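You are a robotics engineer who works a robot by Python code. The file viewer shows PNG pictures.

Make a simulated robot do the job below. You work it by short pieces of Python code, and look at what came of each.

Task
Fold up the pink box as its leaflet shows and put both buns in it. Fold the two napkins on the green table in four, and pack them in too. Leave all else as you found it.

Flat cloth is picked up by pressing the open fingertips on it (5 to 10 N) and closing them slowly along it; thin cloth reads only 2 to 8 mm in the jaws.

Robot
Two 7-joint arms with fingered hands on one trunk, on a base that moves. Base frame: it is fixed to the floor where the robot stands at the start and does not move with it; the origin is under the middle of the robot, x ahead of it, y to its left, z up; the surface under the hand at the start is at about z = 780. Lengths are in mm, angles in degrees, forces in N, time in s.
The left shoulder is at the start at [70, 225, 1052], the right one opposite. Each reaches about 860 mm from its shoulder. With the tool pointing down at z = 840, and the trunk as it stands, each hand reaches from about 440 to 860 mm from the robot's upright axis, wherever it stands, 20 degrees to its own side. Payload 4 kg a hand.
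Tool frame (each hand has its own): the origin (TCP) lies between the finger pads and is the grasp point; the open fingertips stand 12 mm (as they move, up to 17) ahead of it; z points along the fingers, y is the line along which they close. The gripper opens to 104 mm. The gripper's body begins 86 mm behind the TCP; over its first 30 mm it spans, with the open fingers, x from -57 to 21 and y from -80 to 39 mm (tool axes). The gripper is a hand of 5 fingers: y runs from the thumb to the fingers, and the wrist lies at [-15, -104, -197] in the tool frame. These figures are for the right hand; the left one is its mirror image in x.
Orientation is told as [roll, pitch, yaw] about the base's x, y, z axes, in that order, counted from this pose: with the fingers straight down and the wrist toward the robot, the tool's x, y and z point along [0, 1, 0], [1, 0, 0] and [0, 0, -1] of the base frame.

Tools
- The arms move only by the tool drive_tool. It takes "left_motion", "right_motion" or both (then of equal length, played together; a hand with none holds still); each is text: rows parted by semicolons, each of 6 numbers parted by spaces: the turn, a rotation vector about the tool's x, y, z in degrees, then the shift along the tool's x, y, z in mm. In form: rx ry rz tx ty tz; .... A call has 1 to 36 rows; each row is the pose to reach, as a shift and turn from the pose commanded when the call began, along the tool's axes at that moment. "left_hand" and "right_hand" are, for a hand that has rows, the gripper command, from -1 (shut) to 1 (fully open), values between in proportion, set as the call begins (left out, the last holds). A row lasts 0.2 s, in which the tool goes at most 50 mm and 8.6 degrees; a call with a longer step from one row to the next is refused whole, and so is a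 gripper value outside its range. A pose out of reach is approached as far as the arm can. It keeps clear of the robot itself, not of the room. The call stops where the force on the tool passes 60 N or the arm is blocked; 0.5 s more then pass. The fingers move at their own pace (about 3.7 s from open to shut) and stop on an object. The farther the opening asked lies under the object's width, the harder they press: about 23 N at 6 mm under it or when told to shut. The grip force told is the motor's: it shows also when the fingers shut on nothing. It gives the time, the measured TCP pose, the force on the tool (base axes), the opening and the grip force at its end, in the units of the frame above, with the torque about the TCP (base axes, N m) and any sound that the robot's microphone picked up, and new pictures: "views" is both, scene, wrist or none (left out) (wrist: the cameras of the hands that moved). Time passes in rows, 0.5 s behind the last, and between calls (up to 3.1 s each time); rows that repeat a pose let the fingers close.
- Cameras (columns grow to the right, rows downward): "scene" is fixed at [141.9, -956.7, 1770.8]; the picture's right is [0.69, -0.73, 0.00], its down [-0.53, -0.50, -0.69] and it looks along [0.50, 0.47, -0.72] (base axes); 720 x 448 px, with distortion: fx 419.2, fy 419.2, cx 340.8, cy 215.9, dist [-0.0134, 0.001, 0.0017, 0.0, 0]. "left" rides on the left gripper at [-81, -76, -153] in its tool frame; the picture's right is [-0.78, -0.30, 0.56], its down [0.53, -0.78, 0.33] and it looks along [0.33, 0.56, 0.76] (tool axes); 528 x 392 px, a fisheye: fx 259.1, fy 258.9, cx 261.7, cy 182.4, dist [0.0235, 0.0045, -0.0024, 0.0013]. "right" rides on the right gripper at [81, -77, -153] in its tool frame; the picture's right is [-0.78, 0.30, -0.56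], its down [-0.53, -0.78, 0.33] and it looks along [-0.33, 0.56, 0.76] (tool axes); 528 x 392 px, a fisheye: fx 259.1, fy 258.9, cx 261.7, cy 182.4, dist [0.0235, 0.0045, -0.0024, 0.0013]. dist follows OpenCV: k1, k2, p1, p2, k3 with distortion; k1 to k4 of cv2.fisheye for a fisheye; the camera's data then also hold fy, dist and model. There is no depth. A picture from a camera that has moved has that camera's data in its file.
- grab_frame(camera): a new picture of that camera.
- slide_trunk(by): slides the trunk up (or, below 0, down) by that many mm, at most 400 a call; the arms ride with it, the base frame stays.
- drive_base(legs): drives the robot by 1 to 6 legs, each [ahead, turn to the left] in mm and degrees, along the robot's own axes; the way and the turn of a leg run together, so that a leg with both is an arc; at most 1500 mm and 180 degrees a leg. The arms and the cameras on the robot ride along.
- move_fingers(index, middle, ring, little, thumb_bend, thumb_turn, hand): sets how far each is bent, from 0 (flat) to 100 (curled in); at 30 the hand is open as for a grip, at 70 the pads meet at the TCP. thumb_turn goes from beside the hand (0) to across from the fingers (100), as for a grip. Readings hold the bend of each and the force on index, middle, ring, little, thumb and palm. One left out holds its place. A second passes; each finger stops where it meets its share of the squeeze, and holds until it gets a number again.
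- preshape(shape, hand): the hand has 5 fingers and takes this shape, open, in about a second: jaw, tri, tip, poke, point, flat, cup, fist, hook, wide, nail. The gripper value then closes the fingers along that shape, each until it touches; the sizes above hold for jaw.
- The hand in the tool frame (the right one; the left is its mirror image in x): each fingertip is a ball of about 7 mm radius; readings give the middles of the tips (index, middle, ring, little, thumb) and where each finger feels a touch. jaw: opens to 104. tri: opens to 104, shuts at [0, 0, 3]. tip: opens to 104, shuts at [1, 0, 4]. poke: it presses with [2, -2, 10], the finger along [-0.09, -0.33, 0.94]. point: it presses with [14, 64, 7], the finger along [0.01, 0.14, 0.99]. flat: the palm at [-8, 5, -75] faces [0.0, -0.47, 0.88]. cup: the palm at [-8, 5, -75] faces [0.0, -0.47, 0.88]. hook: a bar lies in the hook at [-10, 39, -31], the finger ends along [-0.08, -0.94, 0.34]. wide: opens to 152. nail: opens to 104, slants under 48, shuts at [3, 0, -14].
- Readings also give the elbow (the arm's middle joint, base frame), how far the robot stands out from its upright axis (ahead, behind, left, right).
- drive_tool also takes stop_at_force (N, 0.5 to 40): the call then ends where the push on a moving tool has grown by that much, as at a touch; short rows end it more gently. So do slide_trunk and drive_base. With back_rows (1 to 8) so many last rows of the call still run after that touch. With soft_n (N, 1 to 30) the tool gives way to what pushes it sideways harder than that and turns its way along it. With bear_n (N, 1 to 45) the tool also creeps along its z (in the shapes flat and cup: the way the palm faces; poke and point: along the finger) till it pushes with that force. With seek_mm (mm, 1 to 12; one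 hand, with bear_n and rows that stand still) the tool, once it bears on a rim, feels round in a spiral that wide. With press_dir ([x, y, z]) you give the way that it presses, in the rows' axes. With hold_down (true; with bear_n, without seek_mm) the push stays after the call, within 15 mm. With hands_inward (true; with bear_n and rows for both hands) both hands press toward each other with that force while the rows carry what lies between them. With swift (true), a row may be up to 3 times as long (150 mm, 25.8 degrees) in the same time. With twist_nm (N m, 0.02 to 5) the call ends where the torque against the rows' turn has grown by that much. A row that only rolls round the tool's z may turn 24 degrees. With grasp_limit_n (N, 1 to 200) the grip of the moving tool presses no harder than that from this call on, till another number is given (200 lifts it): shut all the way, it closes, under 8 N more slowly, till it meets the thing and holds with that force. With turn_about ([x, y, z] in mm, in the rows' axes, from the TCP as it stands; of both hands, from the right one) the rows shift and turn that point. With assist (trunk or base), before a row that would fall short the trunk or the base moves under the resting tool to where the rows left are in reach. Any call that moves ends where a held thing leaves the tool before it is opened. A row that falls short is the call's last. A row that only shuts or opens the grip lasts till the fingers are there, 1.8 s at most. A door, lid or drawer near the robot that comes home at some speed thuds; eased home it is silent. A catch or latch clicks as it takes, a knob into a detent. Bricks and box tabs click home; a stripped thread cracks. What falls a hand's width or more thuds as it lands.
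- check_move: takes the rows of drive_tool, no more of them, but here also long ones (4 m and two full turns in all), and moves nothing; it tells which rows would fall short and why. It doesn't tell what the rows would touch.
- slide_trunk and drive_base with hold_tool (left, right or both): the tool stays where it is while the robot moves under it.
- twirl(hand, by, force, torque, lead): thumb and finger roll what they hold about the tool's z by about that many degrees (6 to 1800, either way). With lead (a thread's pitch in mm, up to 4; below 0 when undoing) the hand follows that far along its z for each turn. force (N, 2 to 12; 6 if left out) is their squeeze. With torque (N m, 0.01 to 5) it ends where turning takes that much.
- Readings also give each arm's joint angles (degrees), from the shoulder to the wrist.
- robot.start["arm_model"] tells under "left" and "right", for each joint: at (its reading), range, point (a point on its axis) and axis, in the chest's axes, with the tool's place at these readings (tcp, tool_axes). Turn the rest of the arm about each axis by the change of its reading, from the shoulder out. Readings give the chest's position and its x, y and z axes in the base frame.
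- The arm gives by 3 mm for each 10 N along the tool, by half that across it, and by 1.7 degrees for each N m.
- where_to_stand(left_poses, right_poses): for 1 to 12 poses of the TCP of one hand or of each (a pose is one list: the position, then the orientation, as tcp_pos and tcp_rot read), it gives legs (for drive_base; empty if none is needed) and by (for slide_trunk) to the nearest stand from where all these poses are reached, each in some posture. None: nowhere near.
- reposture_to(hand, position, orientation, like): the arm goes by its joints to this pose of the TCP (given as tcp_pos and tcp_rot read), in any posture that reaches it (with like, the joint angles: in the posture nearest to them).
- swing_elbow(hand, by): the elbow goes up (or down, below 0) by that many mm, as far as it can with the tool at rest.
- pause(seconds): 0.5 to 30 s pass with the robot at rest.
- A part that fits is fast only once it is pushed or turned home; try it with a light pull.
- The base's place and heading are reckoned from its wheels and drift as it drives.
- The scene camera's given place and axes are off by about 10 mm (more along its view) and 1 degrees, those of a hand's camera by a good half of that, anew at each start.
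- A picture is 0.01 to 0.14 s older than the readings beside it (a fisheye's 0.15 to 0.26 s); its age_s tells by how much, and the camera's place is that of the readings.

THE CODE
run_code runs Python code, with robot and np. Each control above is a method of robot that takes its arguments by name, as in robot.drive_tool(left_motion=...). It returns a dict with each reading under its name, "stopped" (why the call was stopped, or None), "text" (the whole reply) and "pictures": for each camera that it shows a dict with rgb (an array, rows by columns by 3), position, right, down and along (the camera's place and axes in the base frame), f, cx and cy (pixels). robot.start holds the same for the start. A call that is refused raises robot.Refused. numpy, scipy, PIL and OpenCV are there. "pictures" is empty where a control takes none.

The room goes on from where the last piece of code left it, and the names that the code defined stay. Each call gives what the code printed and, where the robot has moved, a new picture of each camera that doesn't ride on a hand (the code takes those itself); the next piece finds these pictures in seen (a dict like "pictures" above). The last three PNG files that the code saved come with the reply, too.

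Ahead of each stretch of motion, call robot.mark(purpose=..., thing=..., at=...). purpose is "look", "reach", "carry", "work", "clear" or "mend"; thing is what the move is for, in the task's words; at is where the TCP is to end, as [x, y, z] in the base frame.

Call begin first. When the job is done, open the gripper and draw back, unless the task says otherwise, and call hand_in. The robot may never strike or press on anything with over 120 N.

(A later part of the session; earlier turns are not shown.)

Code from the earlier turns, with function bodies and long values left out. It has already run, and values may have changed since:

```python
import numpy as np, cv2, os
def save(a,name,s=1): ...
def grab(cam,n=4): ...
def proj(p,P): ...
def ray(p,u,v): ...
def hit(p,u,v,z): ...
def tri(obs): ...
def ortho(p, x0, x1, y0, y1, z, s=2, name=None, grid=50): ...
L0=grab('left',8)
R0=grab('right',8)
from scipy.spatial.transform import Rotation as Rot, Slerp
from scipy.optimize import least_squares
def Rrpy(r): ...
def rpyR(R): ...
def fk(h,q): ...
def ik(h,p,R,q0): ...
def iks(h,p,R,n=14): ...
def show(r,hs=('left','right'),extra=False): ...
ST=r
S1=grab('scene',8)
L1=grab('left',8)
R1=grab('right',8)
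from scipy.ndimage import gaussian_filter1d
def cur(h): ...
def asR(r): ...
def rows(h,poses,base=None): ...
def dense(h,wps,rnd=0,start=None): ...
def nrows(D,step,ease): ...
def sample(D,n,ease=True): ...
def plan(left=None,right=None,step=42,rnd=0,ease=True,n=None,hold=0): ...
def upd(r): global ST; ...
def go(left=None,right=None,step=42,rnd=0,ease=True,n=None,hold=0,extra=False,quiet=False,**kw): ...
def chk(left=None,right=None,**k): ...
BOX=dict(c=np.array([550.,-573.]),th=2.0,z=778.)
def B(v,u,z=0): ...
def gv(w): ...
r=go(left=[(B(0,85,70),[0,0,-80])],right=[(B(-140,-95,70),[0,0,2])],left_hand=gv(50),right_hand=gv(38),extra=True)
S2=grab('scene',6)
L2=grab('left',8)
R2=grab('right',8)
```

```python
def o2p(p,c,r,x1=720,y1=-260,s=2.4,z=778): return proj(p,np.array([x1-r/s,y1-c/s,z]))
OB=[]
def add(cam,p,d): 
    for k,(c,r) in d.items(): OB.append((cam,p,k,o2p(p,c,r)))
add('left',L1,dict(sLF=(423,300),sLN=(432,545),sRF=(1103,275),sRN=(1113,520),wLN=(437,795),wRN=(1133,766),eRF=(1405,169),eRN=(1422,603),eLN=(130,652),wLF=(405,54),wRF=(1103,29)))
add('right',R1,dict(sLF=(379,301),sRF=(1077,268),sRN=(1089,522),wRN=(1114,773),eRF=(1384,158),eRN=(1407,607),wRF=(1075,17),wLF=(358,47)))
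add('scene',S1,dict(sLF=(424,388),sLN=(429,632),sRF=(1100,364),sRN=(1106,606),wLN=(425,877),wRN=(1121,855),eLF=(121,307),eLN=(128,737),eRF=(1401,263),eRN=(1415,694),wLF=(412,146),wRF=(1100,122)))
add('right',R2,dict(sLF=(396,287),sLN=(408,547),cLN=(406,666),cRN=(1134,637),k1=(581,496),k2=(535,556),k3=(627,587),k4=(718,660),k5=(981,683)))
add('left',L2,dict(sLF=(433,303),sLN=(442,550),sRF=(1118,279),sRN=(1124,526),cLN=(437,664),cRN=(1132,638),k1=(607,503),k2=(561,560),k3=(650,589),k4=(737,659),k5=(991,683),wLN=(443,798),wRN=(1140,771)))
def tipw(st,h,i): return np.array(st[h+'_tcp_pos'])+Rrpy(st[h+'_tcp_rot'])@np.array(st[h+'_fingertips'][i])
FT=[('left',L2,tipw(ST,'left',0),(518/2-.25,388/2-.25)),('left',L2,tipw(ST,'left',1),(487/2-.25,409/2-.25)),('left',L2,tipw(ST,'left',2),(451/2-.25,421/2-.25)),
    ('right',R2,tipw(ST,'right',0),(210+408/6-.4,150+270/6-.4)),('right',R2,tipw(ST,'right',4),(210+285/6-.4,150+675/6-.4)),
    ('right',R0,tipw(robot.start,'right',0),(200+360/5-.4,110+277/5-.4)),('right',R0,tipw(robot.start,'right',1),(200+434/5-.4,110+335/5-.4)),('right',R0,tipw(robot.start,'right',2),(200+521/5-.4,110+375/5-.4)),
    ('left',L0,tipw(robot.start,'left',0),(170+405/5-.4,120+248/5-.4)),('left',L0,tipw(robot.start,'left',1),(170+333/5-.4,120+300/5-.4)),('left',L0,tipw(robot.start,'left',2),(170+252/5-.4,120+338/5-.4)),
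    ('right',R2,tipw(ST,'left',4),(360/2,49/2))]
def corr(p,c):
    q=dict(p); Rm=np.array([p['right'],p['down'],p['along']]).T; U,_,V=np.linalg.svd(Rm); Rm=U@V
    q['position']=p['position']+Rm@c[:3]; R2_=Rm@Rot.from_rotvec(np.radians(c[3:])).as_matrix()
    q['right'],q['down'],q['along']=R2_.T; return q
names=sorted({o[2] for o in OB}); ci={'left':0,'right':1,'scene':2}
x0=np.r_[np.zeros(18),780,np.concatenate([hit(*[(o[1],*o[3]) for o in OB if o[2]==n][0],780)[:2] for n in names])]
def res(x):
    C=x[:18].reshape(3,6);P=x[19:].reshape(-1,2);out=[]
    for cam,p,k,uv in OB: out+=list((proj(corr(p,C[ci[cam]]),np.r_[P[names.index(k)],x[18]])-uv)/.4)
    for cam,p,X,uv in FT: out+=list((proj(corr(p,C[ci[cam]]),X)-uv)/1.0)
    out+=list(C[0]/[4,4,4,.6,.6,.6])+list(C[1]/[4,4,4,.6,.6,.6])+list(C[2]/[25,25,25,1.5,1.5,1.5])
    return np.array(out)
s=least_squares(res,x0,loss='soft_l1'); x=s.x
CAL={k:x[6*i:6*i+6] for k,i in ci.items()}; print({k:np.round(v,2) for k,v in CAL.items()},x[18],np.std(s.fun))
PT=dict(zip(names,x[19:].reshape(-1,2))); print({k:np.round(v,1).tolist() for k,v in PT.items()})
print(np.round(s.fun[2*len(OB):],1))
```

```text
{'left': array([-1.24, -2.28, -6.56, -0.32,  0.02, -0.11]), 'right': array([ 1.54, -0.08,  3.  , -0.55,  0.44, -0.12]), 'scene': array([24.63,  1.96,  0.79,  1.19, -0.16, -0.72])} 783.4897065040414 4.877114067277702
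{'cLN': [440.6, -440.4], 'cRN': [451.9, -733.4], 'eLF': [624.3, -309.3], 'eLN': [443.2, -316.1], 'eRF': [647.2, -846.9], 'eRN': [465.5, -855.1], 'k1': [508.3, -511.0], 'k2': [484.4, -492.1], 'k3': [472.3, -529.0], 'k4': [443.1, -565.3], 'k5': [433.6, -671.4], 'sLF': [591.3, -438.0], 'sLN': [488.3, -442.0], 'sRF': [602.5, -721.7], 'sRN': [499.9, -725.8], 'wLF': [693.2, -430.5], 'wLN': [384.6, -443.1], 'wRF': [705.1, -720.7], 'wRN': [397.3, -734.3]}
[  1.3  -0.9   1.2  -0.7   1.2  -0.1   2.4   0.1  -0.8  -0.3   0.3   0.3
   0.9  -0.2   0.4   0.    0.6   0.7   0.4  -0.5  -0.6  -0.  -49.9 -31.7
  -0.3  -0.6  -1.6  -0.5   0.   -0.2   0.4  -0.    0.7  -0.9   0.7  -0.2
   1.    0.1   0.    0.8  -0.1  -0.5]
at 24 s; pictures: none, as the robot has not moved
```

```python
FT[-1]=('right',R2,tipw(ST,'left',0),(360/2,49/2))
s=least_squares(res,x0,loss='soft_l1'); x=s.x
CAL={k:x[6*i:6*i+6] for k,i in ci.items()}; print({k:np.round(v,2) for k,v in CAL.items()},x[18],np.std(s.fun))
PT=dict(zip(names,x[19:].reshape(-1,2)))
print(np.round(s.fun[2*len(OB):],1))
c=np.mean([PT[k] for k in ['sLF','sLN','sRF','sRN']],0); d=PT['sLF']+PT['sLN']-PT['sRF']-PT['sRN']
BOX=dict(c=c,th=np.degrees(np.arctan2(-d[0],d[1])),z=x[18]); print(BOX)
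def toB(P):
    t=np.radians(BOX['th']); d=np.asarray(P)[:2]-BOX['c']; o=[d[0]*np.cos(t)+d[1]*np.sin(t),-d[0]*np.sin(t)+d[1]*np.cos(t)]
    return np.array(o+([P[2]-BOX['z']] if len(P)>2 else []))
print({k:np.round(toB(v),1).tolist() for k,v in PT.items()})
def cam(n,k=5): return corr(grab(n,k),CAL[n])
```

```text
{'left': array([-2.17, -2.06, -5.02, -0.27,  0.21, -0.15]), 'right': array([ 1.94, -0.12,  4.31, -0.6 ,  0.38, -0.09]), 'scene': array([24.43,  2.35,  1.89,  1.18, -0.1 , -0.7 ])} 782.7130431451862 0.6650329437223478
[ 1.5 -0.9  1.3 -0.6  1.1  0.   2.2  0.1 -1.2  0.1  0.2  0.   0.9 -0.5
  0.4 -0.2  0.8  0.5  0.4 -0.6 -0.7 -0.1  0.4 -0.6 -0.5 -0.5 -1.3 -0.5
  0.4 -0.2  0.5 -0.   1.1 -1.   0.6 -0.1  1.   0.1  0.1  0.8 -0.1 -0.5]
{'c': array([ 545.98914178, -582.43296205]), 'th': np.float64(2.2540349239399453), 'z': np.float64(782.7130431451862)}
{'cLN': [-99.0, 145.5], 'cRN': [-99.5, -147.6], 'eLF': [89.6, 268.9], 'eLN': [-91.4, 269.4], 'eRF': [91.1, -268.9], 'eRN': [-90.9, -269.8], 'k1': [-34.2, 72.2], 'k2': [-57.3, 92.0], 'k3': [-70.9, 55.6], 'k4': [-101.6, 20.5], 'k5': [-115.3, -85.0], 'sLF': [51.5, 141.8], 'sLN': [-51.5, 141.9], 'sRF': [51.2, -141.9], 'sRN': [-51.2, -141.8], 'wLF': [153.5, 145.2], 'wLN': [-155.2, 145.0], 'wRF': [153.9, -145.0], 'wRN': [-154.1, -146.3]}
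at 24 s; pictures: none, as the robot has not moved
```

```python
Rc=corr(R2,CAL['right']); p,Rr=cur('right')
def toolhit(pc,u,v,x,h='right'):
    p,Rr=cur(h); o=Rr.T@(pc['position']-p); d=Rr.T@ray(pc,u,v); return np.round(o+d*(x-o[0])/d[0],1)
for n,(u,v),xs in [('thumb knuckle disc',(185,870),(8,11)),('nail edge',(203,665),(2,6)),('nail base',(215,745),(2,6)),('thumb ball',(285,675),(2.3,)),('idx ball',(408,270),(.5,)),('idx dip',(440,125),(7,)),('idx nail',(355,290),(0,4))]:
    print(n,[toolhit(Rc,210+u/6-.4,150+v/6-.4,x).tolist() for x in xs])
save(L2['rgb'][0:50,255:335],'a.png',12)
save(S2['rgb'][330:420,240:370],'b.png',8)
```

```text
thumb knuckle disc [[8.0, -50.8, -20.1], [11.0, -51.7, -25.6]]
nail edge [[2.0, -24.6, 2.7], [6.0, -27.1, -5.3]]
nail base [[2.0, -34.8, -6.3], [6.0, -36.8, -13.8]]
thumb ball [[2.3, -27.5, -16.2]]
idx ball [[0.5, 26.8, -10.8]]
idx dip [[7.0, 41.4, -18.9]]
idx nail [[0.0, 28.3, 1.7], [4.0, 23.2, -6.0]]
at 24 s; pictures: a.png, b.png
```

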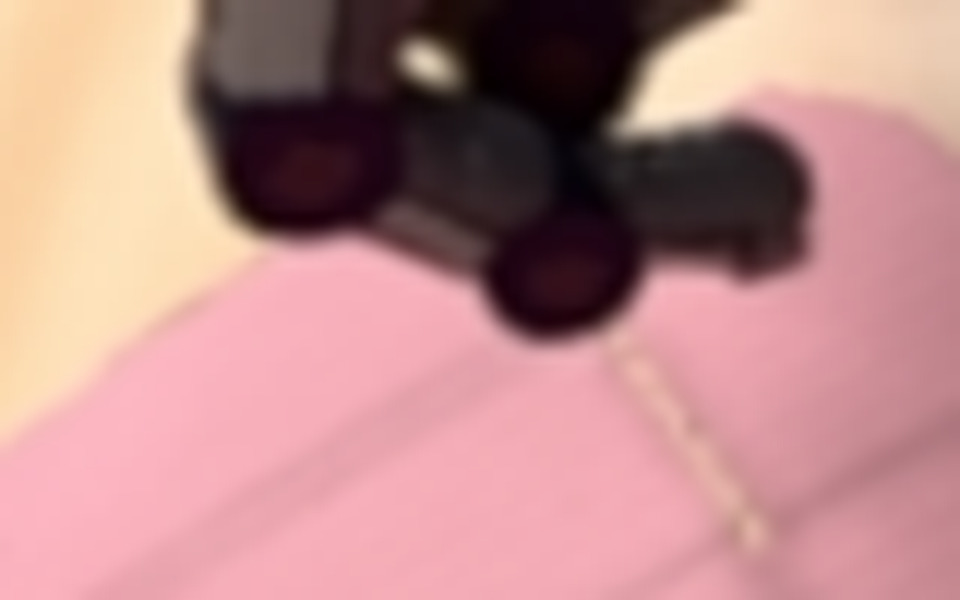

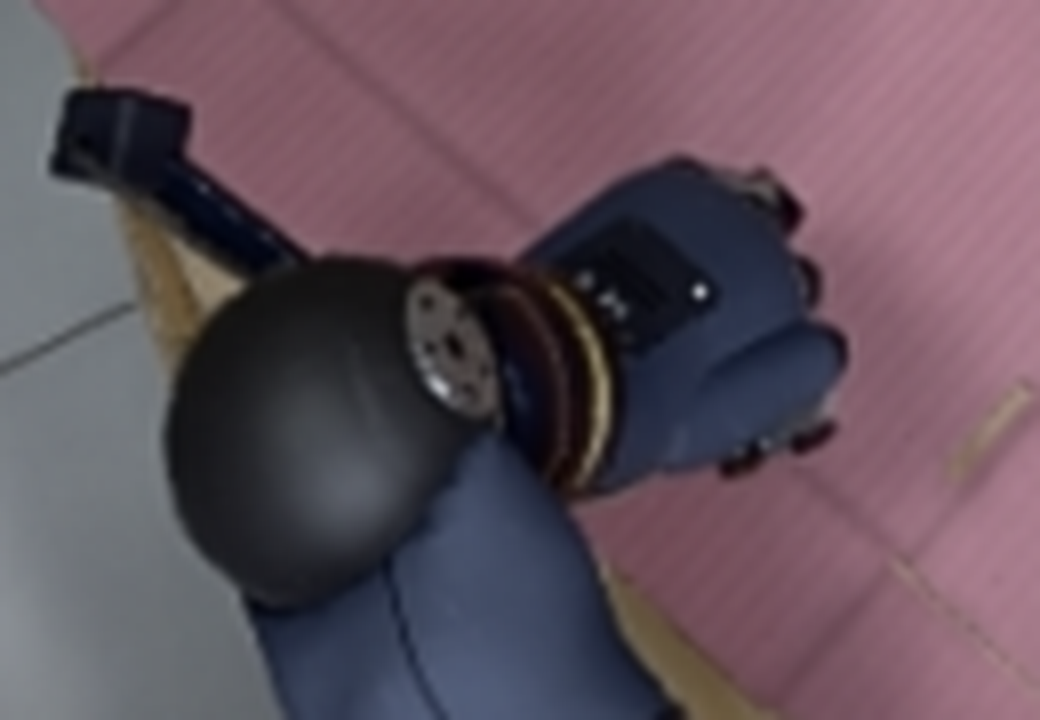

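```python
def RB(roll,pitch,yaw):
    # orientation in box frame
    return Rot.from_euler('z',BOX['th'],degrees=True).as_matrix()@Rrpy([roll,pitch,yaw])
def at(P,R,off): return (np.asarray(P)-R@np.asarray(off,float),R)
NT=np.array([2.3,-24.5,-5.])
Rn=RB(0,-8,0)
robot.mark(purpose='reach',thing='floor and near long wall of the pink box',at=at(B(-163,-85,-2),Rn,NT)[0].tolist())
r=go(left=[(B(0,85,15),[0,0,-80])],right=[at(B(-163,-85,5),Rn,NT)],step=25)
robot.mark(purpose='work',thing='floor of the pink box (hold it down)',at=B(0,85,11).tolist())
r=upd(robot.drive_tool(left_motion='0 0 0 0 0 0;'*3+'0 0 0 0 0 0',bear_n=15,hold_down=True)); show(r,['left'],True)
robot.mark(purpose='reach',thing='near long wall of the pink box',at=at(B(-163,-85,-2),Rn,NT)[0].tolist())
r=go(right=[at(B(-163,-85,-8),Rn,NT)],step=2,ease=False,stop_at_force=5,extra=True)
p,R=cur('right'); print('nail',toB(p+R@NT))
L=cam('left');Rc=cam('right');save(L['rgb'],'l.png',2);save(Rc['rgb'][150:340,180:340],'r.png',6)
```

```text
t 25.0 stopped: None
  left [542.4, -496.9, 797.9] [0.0, 0.0, -79.9] F [1.1, -2.3, 0.6] w 49.3 gf 0.1 ff [0.1, 0.1, 0.1, 0.1, 0.0, 0.0]
  right [411.7, -674.7, 785.8] [0.3, -7.9, 2.0] F [1.3, 1.4, 1.3] w 37.4 gf 0.1 ff [0.0, 0.0, 0.0, 0.0, 0.0, 0.0]
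  > left joints allow a turn about the tool's z of: [80.0, -220.0]
  > right joints allow a turn about the tool's z of: [70.0, -270.0]
t 26.2 stopped: None
  left [542.8, -498.4, 794.6] [0.2, 0.0, -79.9] F [0.7, 0.4, 14.1] w 50.3 gf 0.1 ff [3.2, 1.3, 0.1, 0.0, 9.0, 0.0]
    tips [[-6.2, 31.1, 3.7], [10.9, 32.1, 4.4], [27.3, 33.6, -0.2], [43.0, 35.3, -11.4], [0.2, -33.8, 2.7]] bend [52.0, 51.0, 50.0, 51.0, 50.0, 100.0] q [61.3, 31.6, -74.8, 74.7, 93.8, -55.6, -48.6] elb [297.0, -203.9, 1036.0]
  > left joints allow a turn about the tool's z of: [70.0, -220.0]
t 28.1 stopped: stopped in row 7 (right hand): the force on the tool changed by as much as was asked; the commanded pose now lies on the row's line, as far along as the tool got
  right [411.4, -674.7, 777.7] [0.2, -8.0, 2.4] F [1.6, 0.3, 0.6] w 37.1 gf 0.0 ff [0.1, 0.0, 0.0, 0.0, 0.5, 0.0]
    tips [[0.5, 25.6, -13.9], [-8.9, -4.1, -47.3], [-25.4, -6.4, -55.1], [-36.1, -7.8, -62.1], [2.3, -27.5, -14.8]] bend [66.0, 93.0, 95.0, 96.0, 45.0, 100.0] q [31.5, 36.5, -70.9, 122.5, -1.2, -82.1, 73.3] elb [190.0, -992.0, 939.0]
  > right joints allow a turn about the tool's z of: [70.0, -270.0]
  > stopped in row 7 (right hand): the force on the tool changed by as much as was asked; the commanded pose now lies on the row's line, as far along as the tool got
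nail [-163.07816579  -84.68329064   -3.46352357]
at 28 s; pictures: scene, l.png, r.png
```

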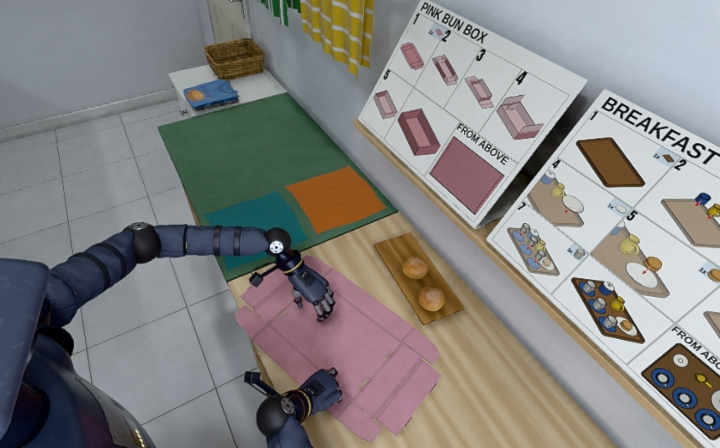

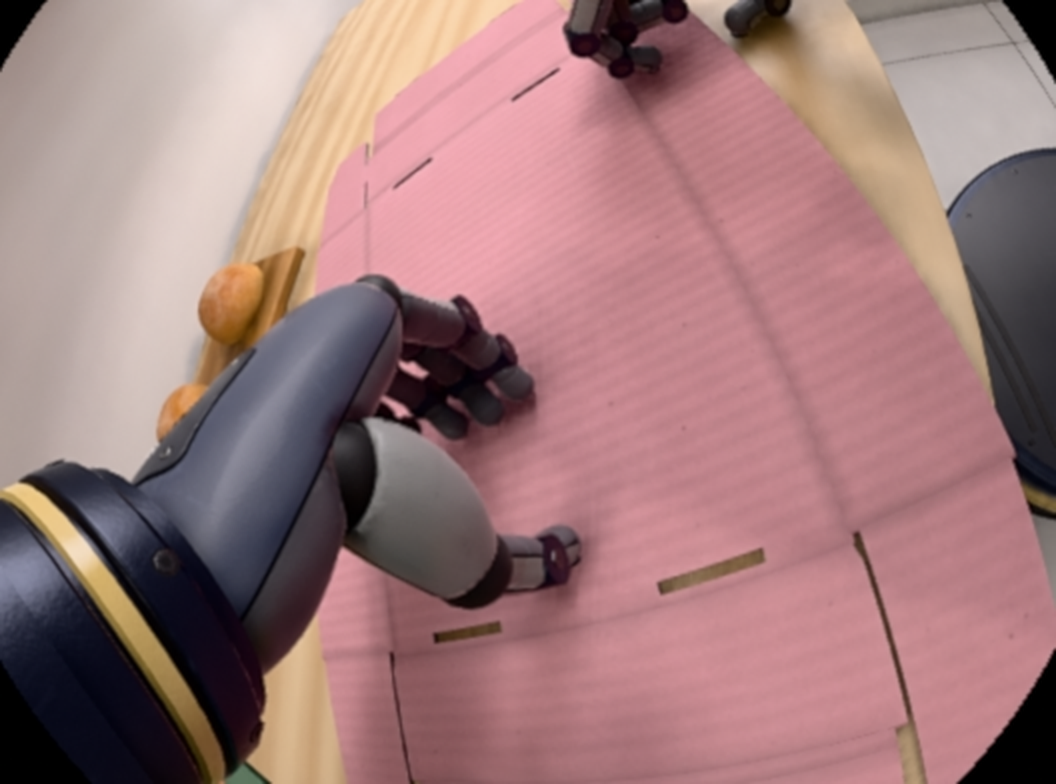

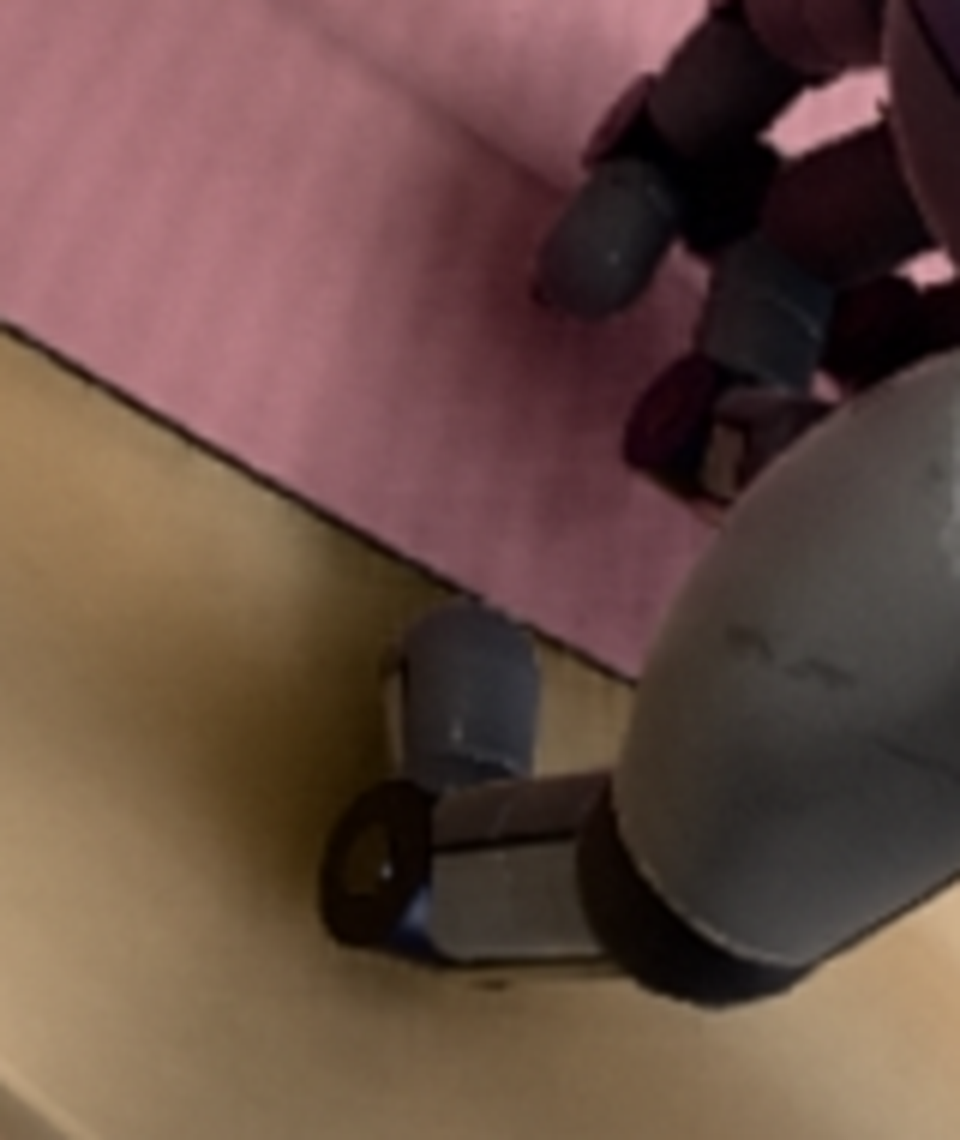

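```python
robot.mark(purpose='work',thing='near long wall of the pink box',at=at(B(-149,-85,-3),Rn,NT)[0].tolist())
r=go(right=[at(B(-161,-85,-4.3),Rn,NT),at(B(-149,-85,-4.3),Rn,NT)],step=2.5,ease=False,stop_at_force=8,extra=True)
print([l for l in r['text'].split('\n') if 'touch' in l])
p,R=cur('right'); print('nail',toB(p+R@NT)); show(r,['left'])
L=cam('left');Rc=cam('right');save(L['rgb'][0:130,260:460],'l.png',6);save(Rc['rgb'][150:340,180:340],'r.png',6)
```

```text
t 29.9 stopped: stopped in row 6 (right hand): the force on the tool changed by as much as was asked; the commanded pose now lies on the row's line, as far along as the tool got
  right [420.4, -675.1, 777.0] [-0.1, -7.7, 2.4] F [-1.7, 0.3, -0.9] w 37.7 gf 0.2 ff [0.0, 0.1, 0.0, 0.0, 2.8, 0.1]
    tips [[0.5, 25.6, -13.9], [-8.9, -4.1, -47.3], [-25.4, -6.4, -55.1], [-36.1, -7.8, -62.1], [1.1, -27.5, -14.4]] bend [66.0, 93.0, 95.0, 96.0, 44.0, 100.0] q [32.3, 35.9, -70.3, 120.8, 0.0, -81.6, 72.3] elb [193.9, -989.0, 940.0]
  > right joints allow a turn about the tool's z of: [70.0, -260.0]
  > stopped in row 6 (right hand): the force on the tool changed by as much as was asked; the commanded pose now lies on the row's line, as far along as the tool got
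['left_touch: [[-9.9, 32.6, 11.6], [8.9, 32.1, 11.2], -, -, [-2.9, -36.3, 11.9]]', 'right_touch: [-, -, -, -, [-3.2, -25.2, -8.1]]']
nail [-154.09086235  -85.41073684   -4.0447743 ]
t 29.9 stopped: stopped in row 6 (right hand): the force on the tool changed by as much as was asked; the commanded pose now lies on the row's line, as far along as the tool got
  left [542.4, -498.5, 794.8] [0.1, 0.0, -80.2] F [0.5, -1.9, 15.1] w 49.3 gf 0.0 ff [2.2, 3.4, 0.0, 0.1, 9.2, 0.1]
  > right joints allow a turn about the tool's z of: [70.0, -260.0]
  > stopped in row 6 (right hand): the force on the tool changed by as much as was asked; the commanded pose now lies on the row's line, as far along as the tool got
at 30 s; pictures: scene, l.png, r.png
```

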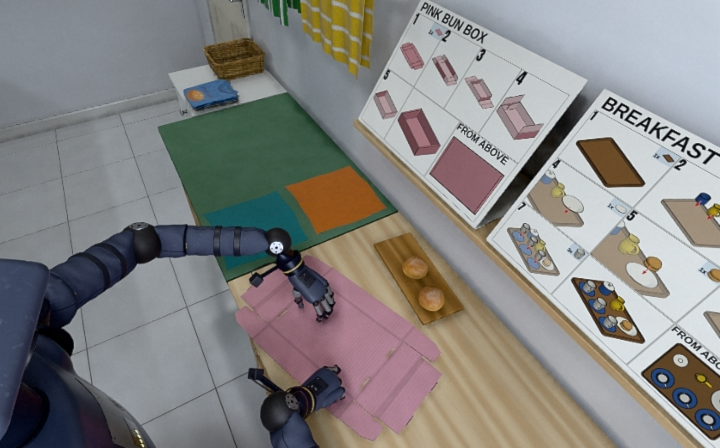

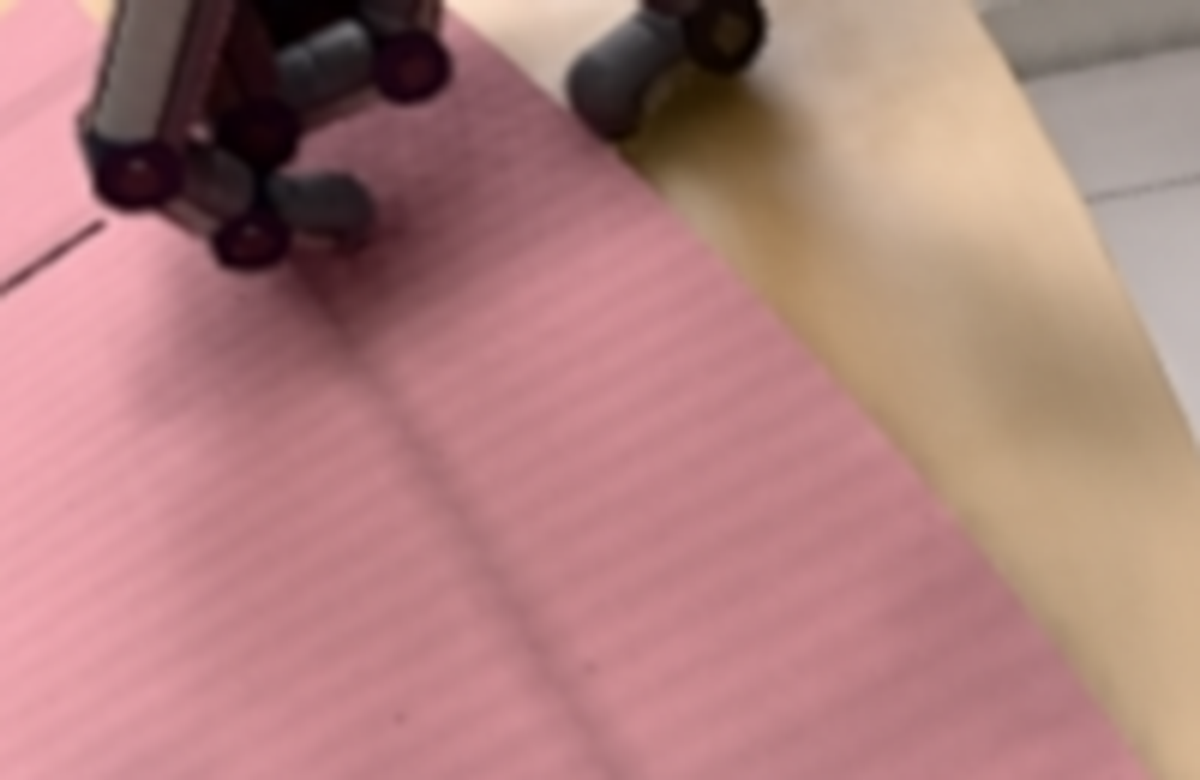

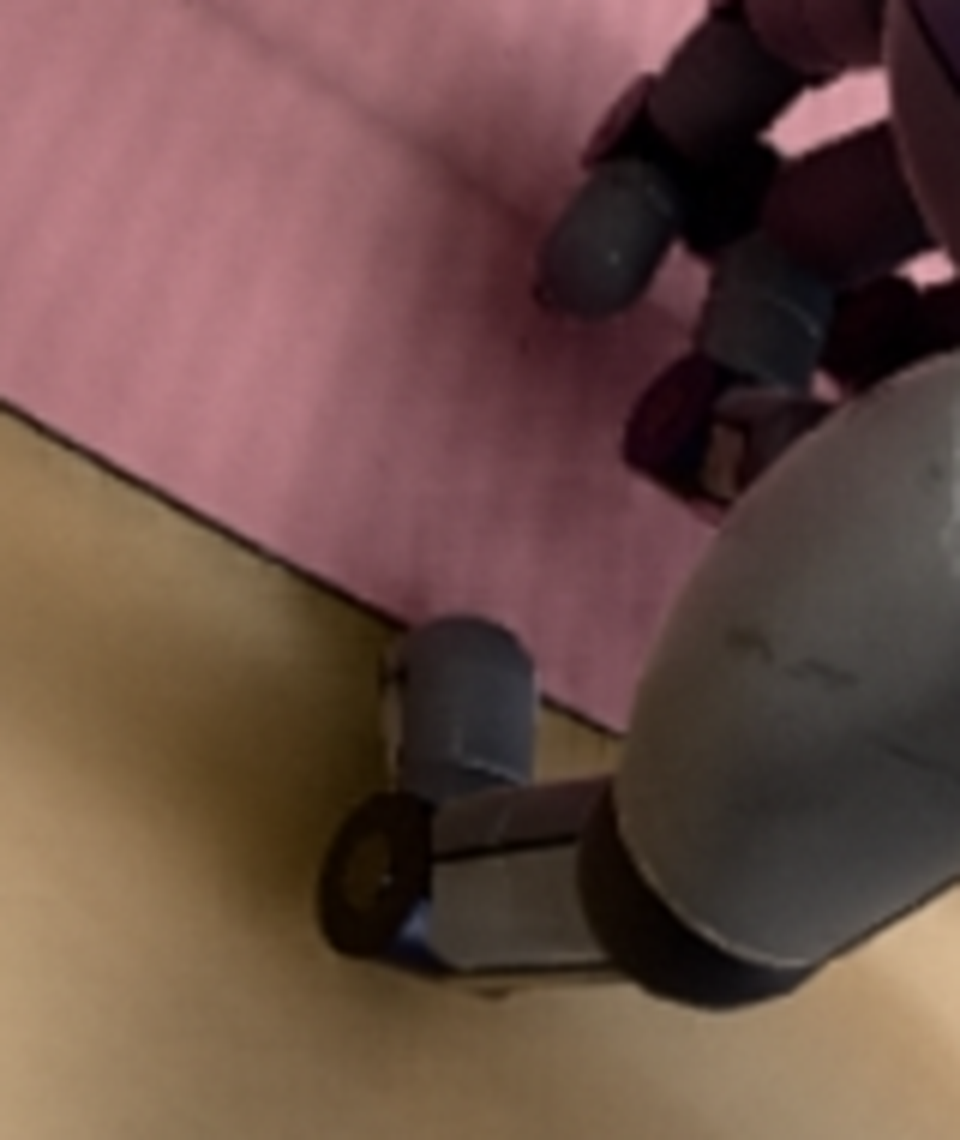

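```python
def touch(r=None): print([l for l in (r or ST)['text'].split('\n') if '_touch' in l])
def arcN(phi,rad,z0=-4.0): return B(-97.5-rad*np.cos(np.radians(phi)),-85.4,z0+rad*np.sin(np.radians(phi)))
w=[at(arcN(0,55),Rn,NT)]+[at(arcN(a,54.5),RB(0,-8+a*.5,0),NT) for a in (4,8,12)]
robot.mark(purpose='work',thing='near long wall of the pink box',at=w[-1][0].tolist())
r=go(right=w,step=3,ease=False,extra=True); touch()
p,R=cur('right'); print('nail',toB(p+R@NT))
L=cam('left');Rc=cam('right');save(L['rgb'],'l.png',2);save(Rc['rgb'][150:340,180:340],'r.png',6)
```

```text
t 33.6 stopped: None
  right [424.3, -674.9, 785.1] [-0.1, -2.6, 2.3] F [-0.7, 1.0, -2.4] w 37.7 gf 0.0 ff [0.0, 0.0, 0.1, 0.0, 0.0, 0.0]
    tips [[0.5, 25.6, -13.9], [-8.9, -4.1, -47.3], [-25.4, -6.4, -55.1], [-36.1, -7.8, -62.1], [2.3, -26.9, -14.8]] bend [66.0, 93.0, 95.0, 96.0, 45.0, 100.0] q [34.8, 34.8, -67.7, 119.9, 8.5, -84.4, 69.1] elb [206.0, -984.0, 945.0]
  > right joints allow a turn about the tool's z of: [40.0, -250.0]
['left_touch: [-, [8.4, 30.2, 12.3], -, -, [-3.5, -37.6, 12.8]]']
nail [-149.93498841  -85.3205311     6.26639876]
at 34 s; pictures: scene, l.png, r.png
```

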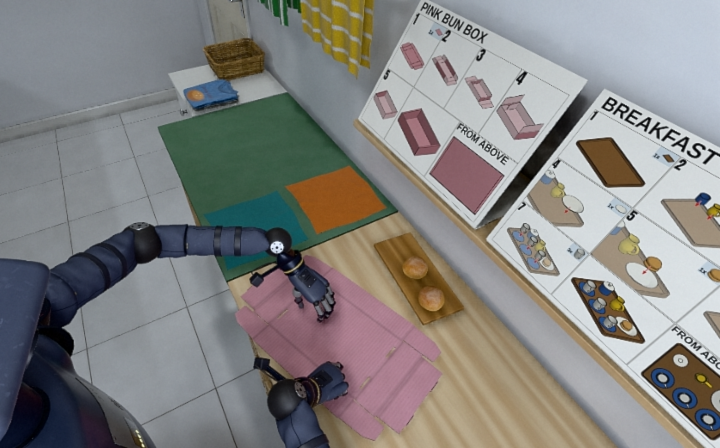

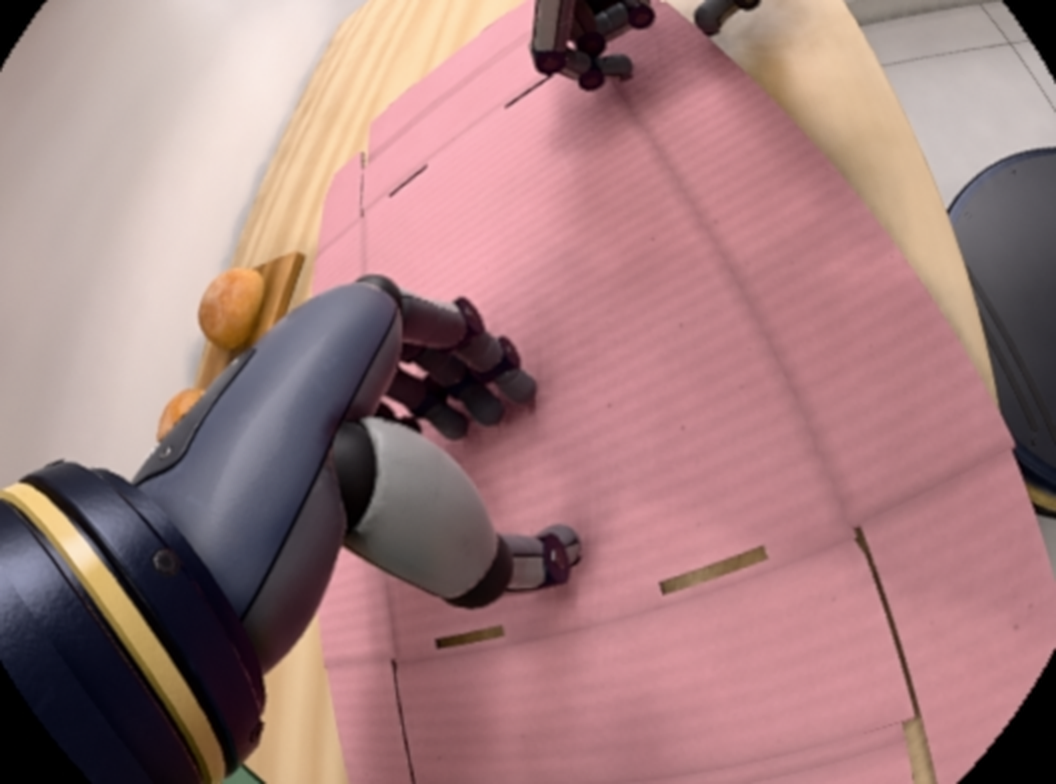

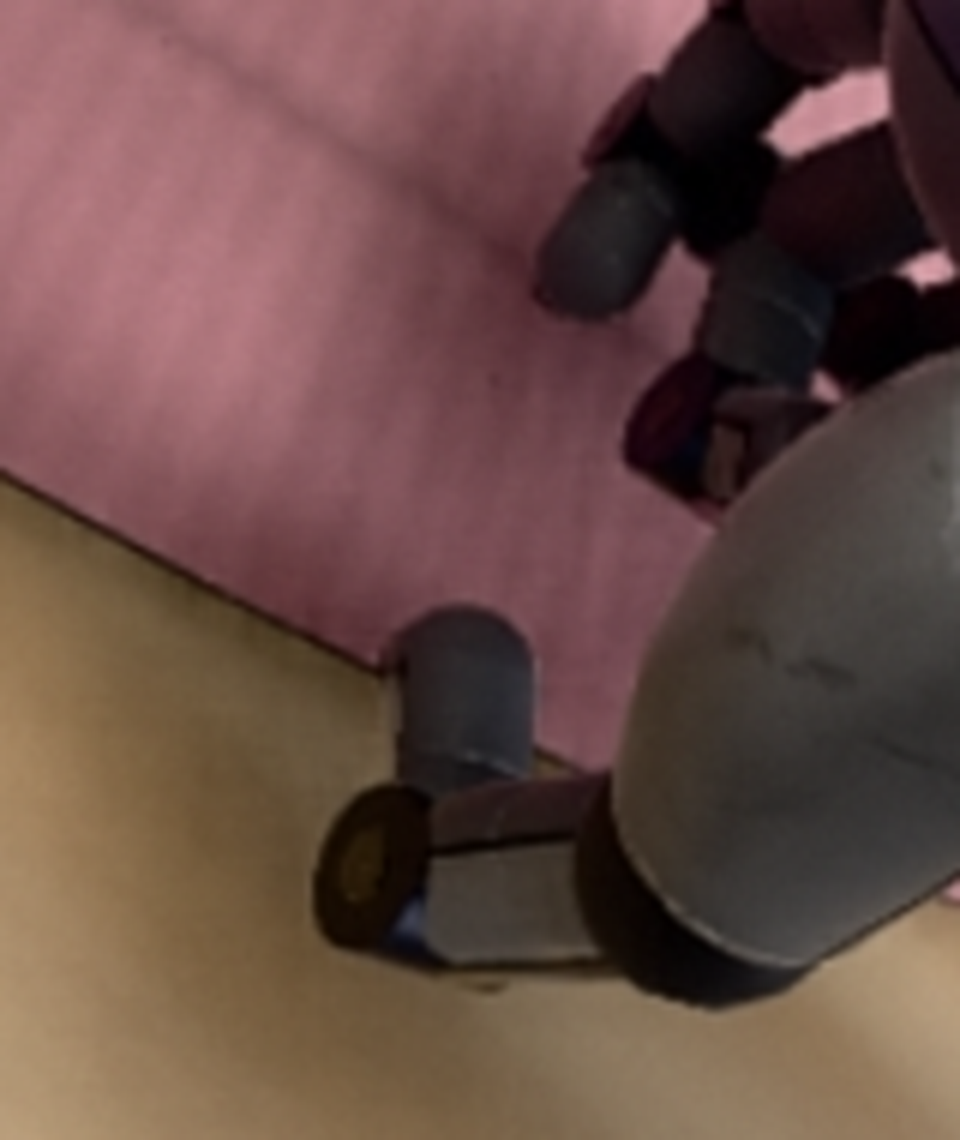

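```python
HW=97.5;HL=147.5;WH=57.
ANG=dict(N=0,F=0,NL=0,NR=0,FL=0,FR=0,L=[0,0,0],R=[0,0,0])
def panels(A=None):
    A=A or ANG; out={}
    out['base']=np.array([[-HW,-HL,0],[-HW,HL,0],[HW,HL,0],[HW,-HL,0]])
    for su in (1,-1):
        for sv in (1,-1): out['slot%d%d'%(su,sv)]=np.array([[sv*33.5,su*139.7,0],[sv*69,su*139.7,0],[sv*69,su*144,0],[sv*33.5,su*144,0]])
    for k,sv in (('N',-1),('F',1)):
        a=np.radians(A[k]); d=np.array([sv*np.cos(a),0,np.sin(a)]); n=np.array([-sv*np.sin(a),0,np.cos(a)]); o=np.array([sv*HW,0,0]); U=np.array([0,1.,0])
        out[k]=np.array([o+U*145.3,o+U*145.3+d*WH,o-U*145.3+d*WH,o-U*145.3])
        for e,su in (('L',1),('R',-1)):
            b=np.radians(A[k+e]); t=su*U*np.cos(b)+n*np.sin(b); oo=o+su*U*145.3
            out[k+e]=np.array([oo+d*2.5,oo+d*55,oo+t*67+d*54.5,oo+t*90+d*44,oo+t*90+d*2.5])
    for e,su in (('L',1),('R',-1)):
        o=np.array([0,su*HL,0.]);a=0;V=np.array([1.,0,0])
        for j,(ln,w) in enumerate(((58.5,98),(8,91),(55.5,91))):
            a+=np.radians(A[e][j]); o2=o+ln*np.array([0,su*np.cos(a),np.sin(a)])
            out[e+str(j)]=np.array([o-V*w,o+V*w,o2+V*w,o2-V*w]); o=o2
    return out
def over(p,name=None,s=2,crop=None,A=None,keys=None,pts=()):
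    im=cv2.resize(np.asarray(p['rgb']).astype(np.uint8),None,fx=s,fy=s,interpolation=cv2.INTER_CUBIC)
    for k,P in panels(A).items():
        if keys is not None and not any(k.startswith(q) for q in keys): continue
        W=np.array([B(*q) for q in P]); W=np.vstack([np.linspace(W[i],W[(i+1)%len(W)],12) for i in range(len(W))])
        uv=(proj(p,W)+.5)*s-.5
        cv2.polylines(im,[np.round(uv*8).astype(np.int32)],False,(0,255,0),1,cv2.LINE_AA,3)
    for q in pts: cv2.circle(im,tuple(np.round((proj(p,q)+.5)*s).astype(int).tolist()),4,(255,255,0),1)
    if crop: im=im[int(crop[2]*s):int(crop[3]*s),int(crop[0]*s):int(crop[1]*s)]
    if name: save(im,name)
    return im
def slotfit(ps,apply=True):
    # find slots (non-pink blobs) near their predicted place and fit the planar pose
    src=[];dst=[]
    for p in ps:
        for su in (1,-1):
            for sv in (1,-1):
                c0=np.array([sv*51.3,su*141.85]); vv,uu=np.meshgrid(np.arange(-30,30,.5),np.arange(-12,12,.5),indexing='ij')
                W=np.array([B(c0[0]+a,c0[1]+b,0) for a,b in zip(vv.ravel(),uu.ravel())]); uv=proj(p,W).astype(np.float32).reshape(vv.shape+(2,))
                if uv.min()<2 or uv[...,0].max()>p['rgb'].shape[1]-2 or uv[...,1].max()>p['rgb'].shape[0]-2: continue
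                im=cv2.remap(p['rgb'].astype(np.float32),uv[...,0],uv[...,1],cv2.INTER_LINEAR)
                f=im[...,2]+.5*im[...,0]; d=np.median(f)-f
                if (im[...,0]<im[...,1]*1.12).mean()>.15 or d.max()<25: continue
                n,lab,stt,cen=cv2.connectedComponentsWithStats((d>.4*d.max()).astype(np.uint8)); i=1+np.argmax(stt[1:,4])
                if not(62<stt[i,3]<84 and stt[i,2]<18): continue
                src.append(c0);dst.append(B(c0[0]-30+cen[i][1]*.5,c0[1]-12+cen[i][0]*.5)[:2])
    src=np.array(src);dst=np.array(dst)
    def f(x): return (src@np.array([[np.cos(x[2]),np.sin(x[2])],[-np.sin(x[2]),np.cos(x[2])]])+x[:2]-dst).ravel()
    s=least_squares(f,np.r_[BOX['c'],np.radians(BOX['th'])]); print(len(src),'slots',np.round(s.x[:2],1),np.round(np.degrees(s.x[2]),2),np.round(s.fun,1))
    if apply and len(src)>=2: BOX['c']=s.x[:2];BOX['th']=np.degrees(s.x[2])
S=cam('scene'); slotfit([L,Rc,S])
over(L,'l.png',2.5);over(Rc,'r.png',2.5)
```

```text
5 slots [ 549.9 -583.6] 2.92 [-1.2 -0.7  1.2 -0.5  0.4  0.   0.  -4.1 -0.4  5.3]
at 34 s; pictures: l.png, r.png
```

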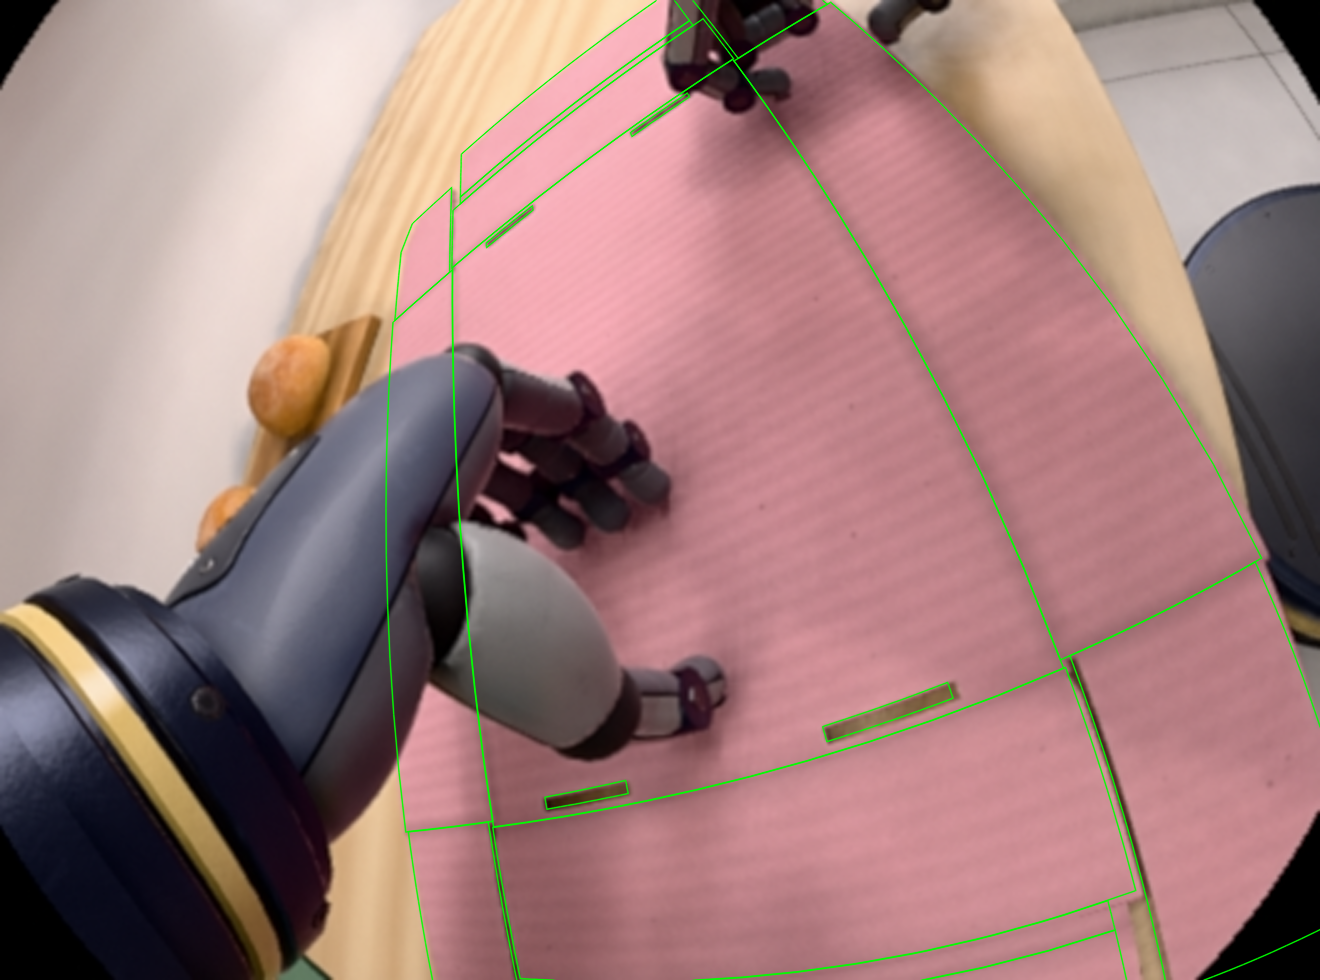

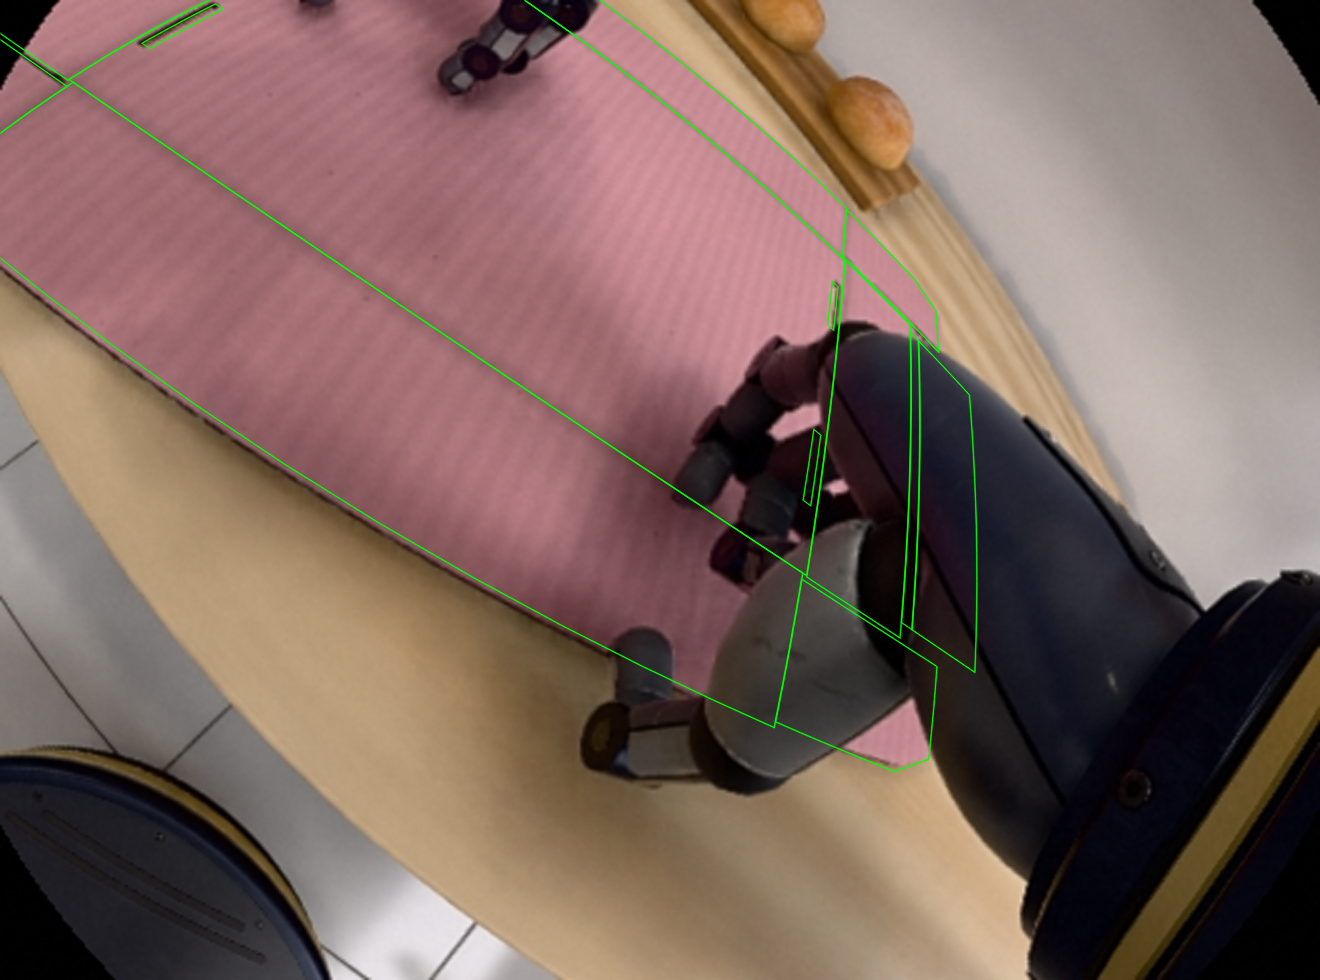

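```python
BOX['c']=np.array([549.0,-583.3])
Rn=RB(0,-8,0)
robot.mark(purpose='mend',thing='near long wall of the pink box',at=at(B(-156,70,-3.8),Rn,NT)[0].tolist())
w=[at(B(-162,-50,10),Rn,NT),at(B(-162,60,8),Rn,NT),at(B(-161,70,-1),Rn,NT)]
chk(right=w)
r=go(right=w,rnd=4,step=35)
r=go(right=[at(B(-160,70,-4.1),Rn,NT),at(B(-148,70,-4.1),Rn,NT)],step=2.5,ease=False,stop_at_force=7,extra=True); touch()
p,R=cur('right'); print('nail',toB(p+R@NT))
L=cam('left');Rc=cam('right');save(L['rgb'],'l.png',2.5);save(Rc['rgb'][150:340,180:340],'r.png',6)
```

```text
every row is in reach
right fingertips at the last pose, as now bent (base frame): [[435.0, -520.0, 797.0], [401.0, -532.0, 826.0], [398.0, -548.0, 833.0], [397.0, -559.0, 840.0], [382.0, -522.0, 791.0]]
t 35.2 stopped: None
  right [410.9, -521.9, 779.6] [-0.1, -7.5, 2.7] F [-0.3, 0.3, 0.4] w 37.7 gf 0.0 ff [0.0, 0.0, 0.1, 0.0, 0.0, 0.0]
  > right joints allow a turn about the tool's z of: [40.0, -250.0]
t 37.0 stopped: stopped in row 6 (right hand): the force on the tool changed by as much as was asked; the commanded pose now lies on the row's line, as far along as the tool got
  right [414.4, -522.3, 777.9] [0.4, -7.8, 2.8] F [-2.3, -0.8, 1.2] w 37.7 gf 0.0 ff [0.1, 0.1, 0.1, 0.0, 4.0, 0.0]
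    tips [[0.5, 25.6, -13.9], [-8.9, -4.1, -47.3], [-25.4, -6.4, -55.1], [-36.1, -7.8, -62.1], [0.7, -27.3, -15.3]] bend [66.0, 93.0, 95.0, 96.0, 43.0, 100.0] q [35.3, 9.6, -76.1, 105.2, -6.2, -91.4, 74.0] elb [234.0, -846.0, 906.0]
  > right joints allow a turn about the tool's z of: [40.0, -250.0]
  > stopped in row 6 (right hand): the force on the tool changed by as much as was asked; the commanded pose now lies on the row's line, as far along as the tool got
['left_touch: [-, [7.9, 30.5, 11.7], -, -, [-4.2, -36.5, 12.2]]', 'right_touch: [-, -, -, -, [-1.9, -25.3, -6.7]]']
nail [-156.26381301   70.10208851   -3.16854785]
at 37 s; pictures: scene, l.png, r.png
```

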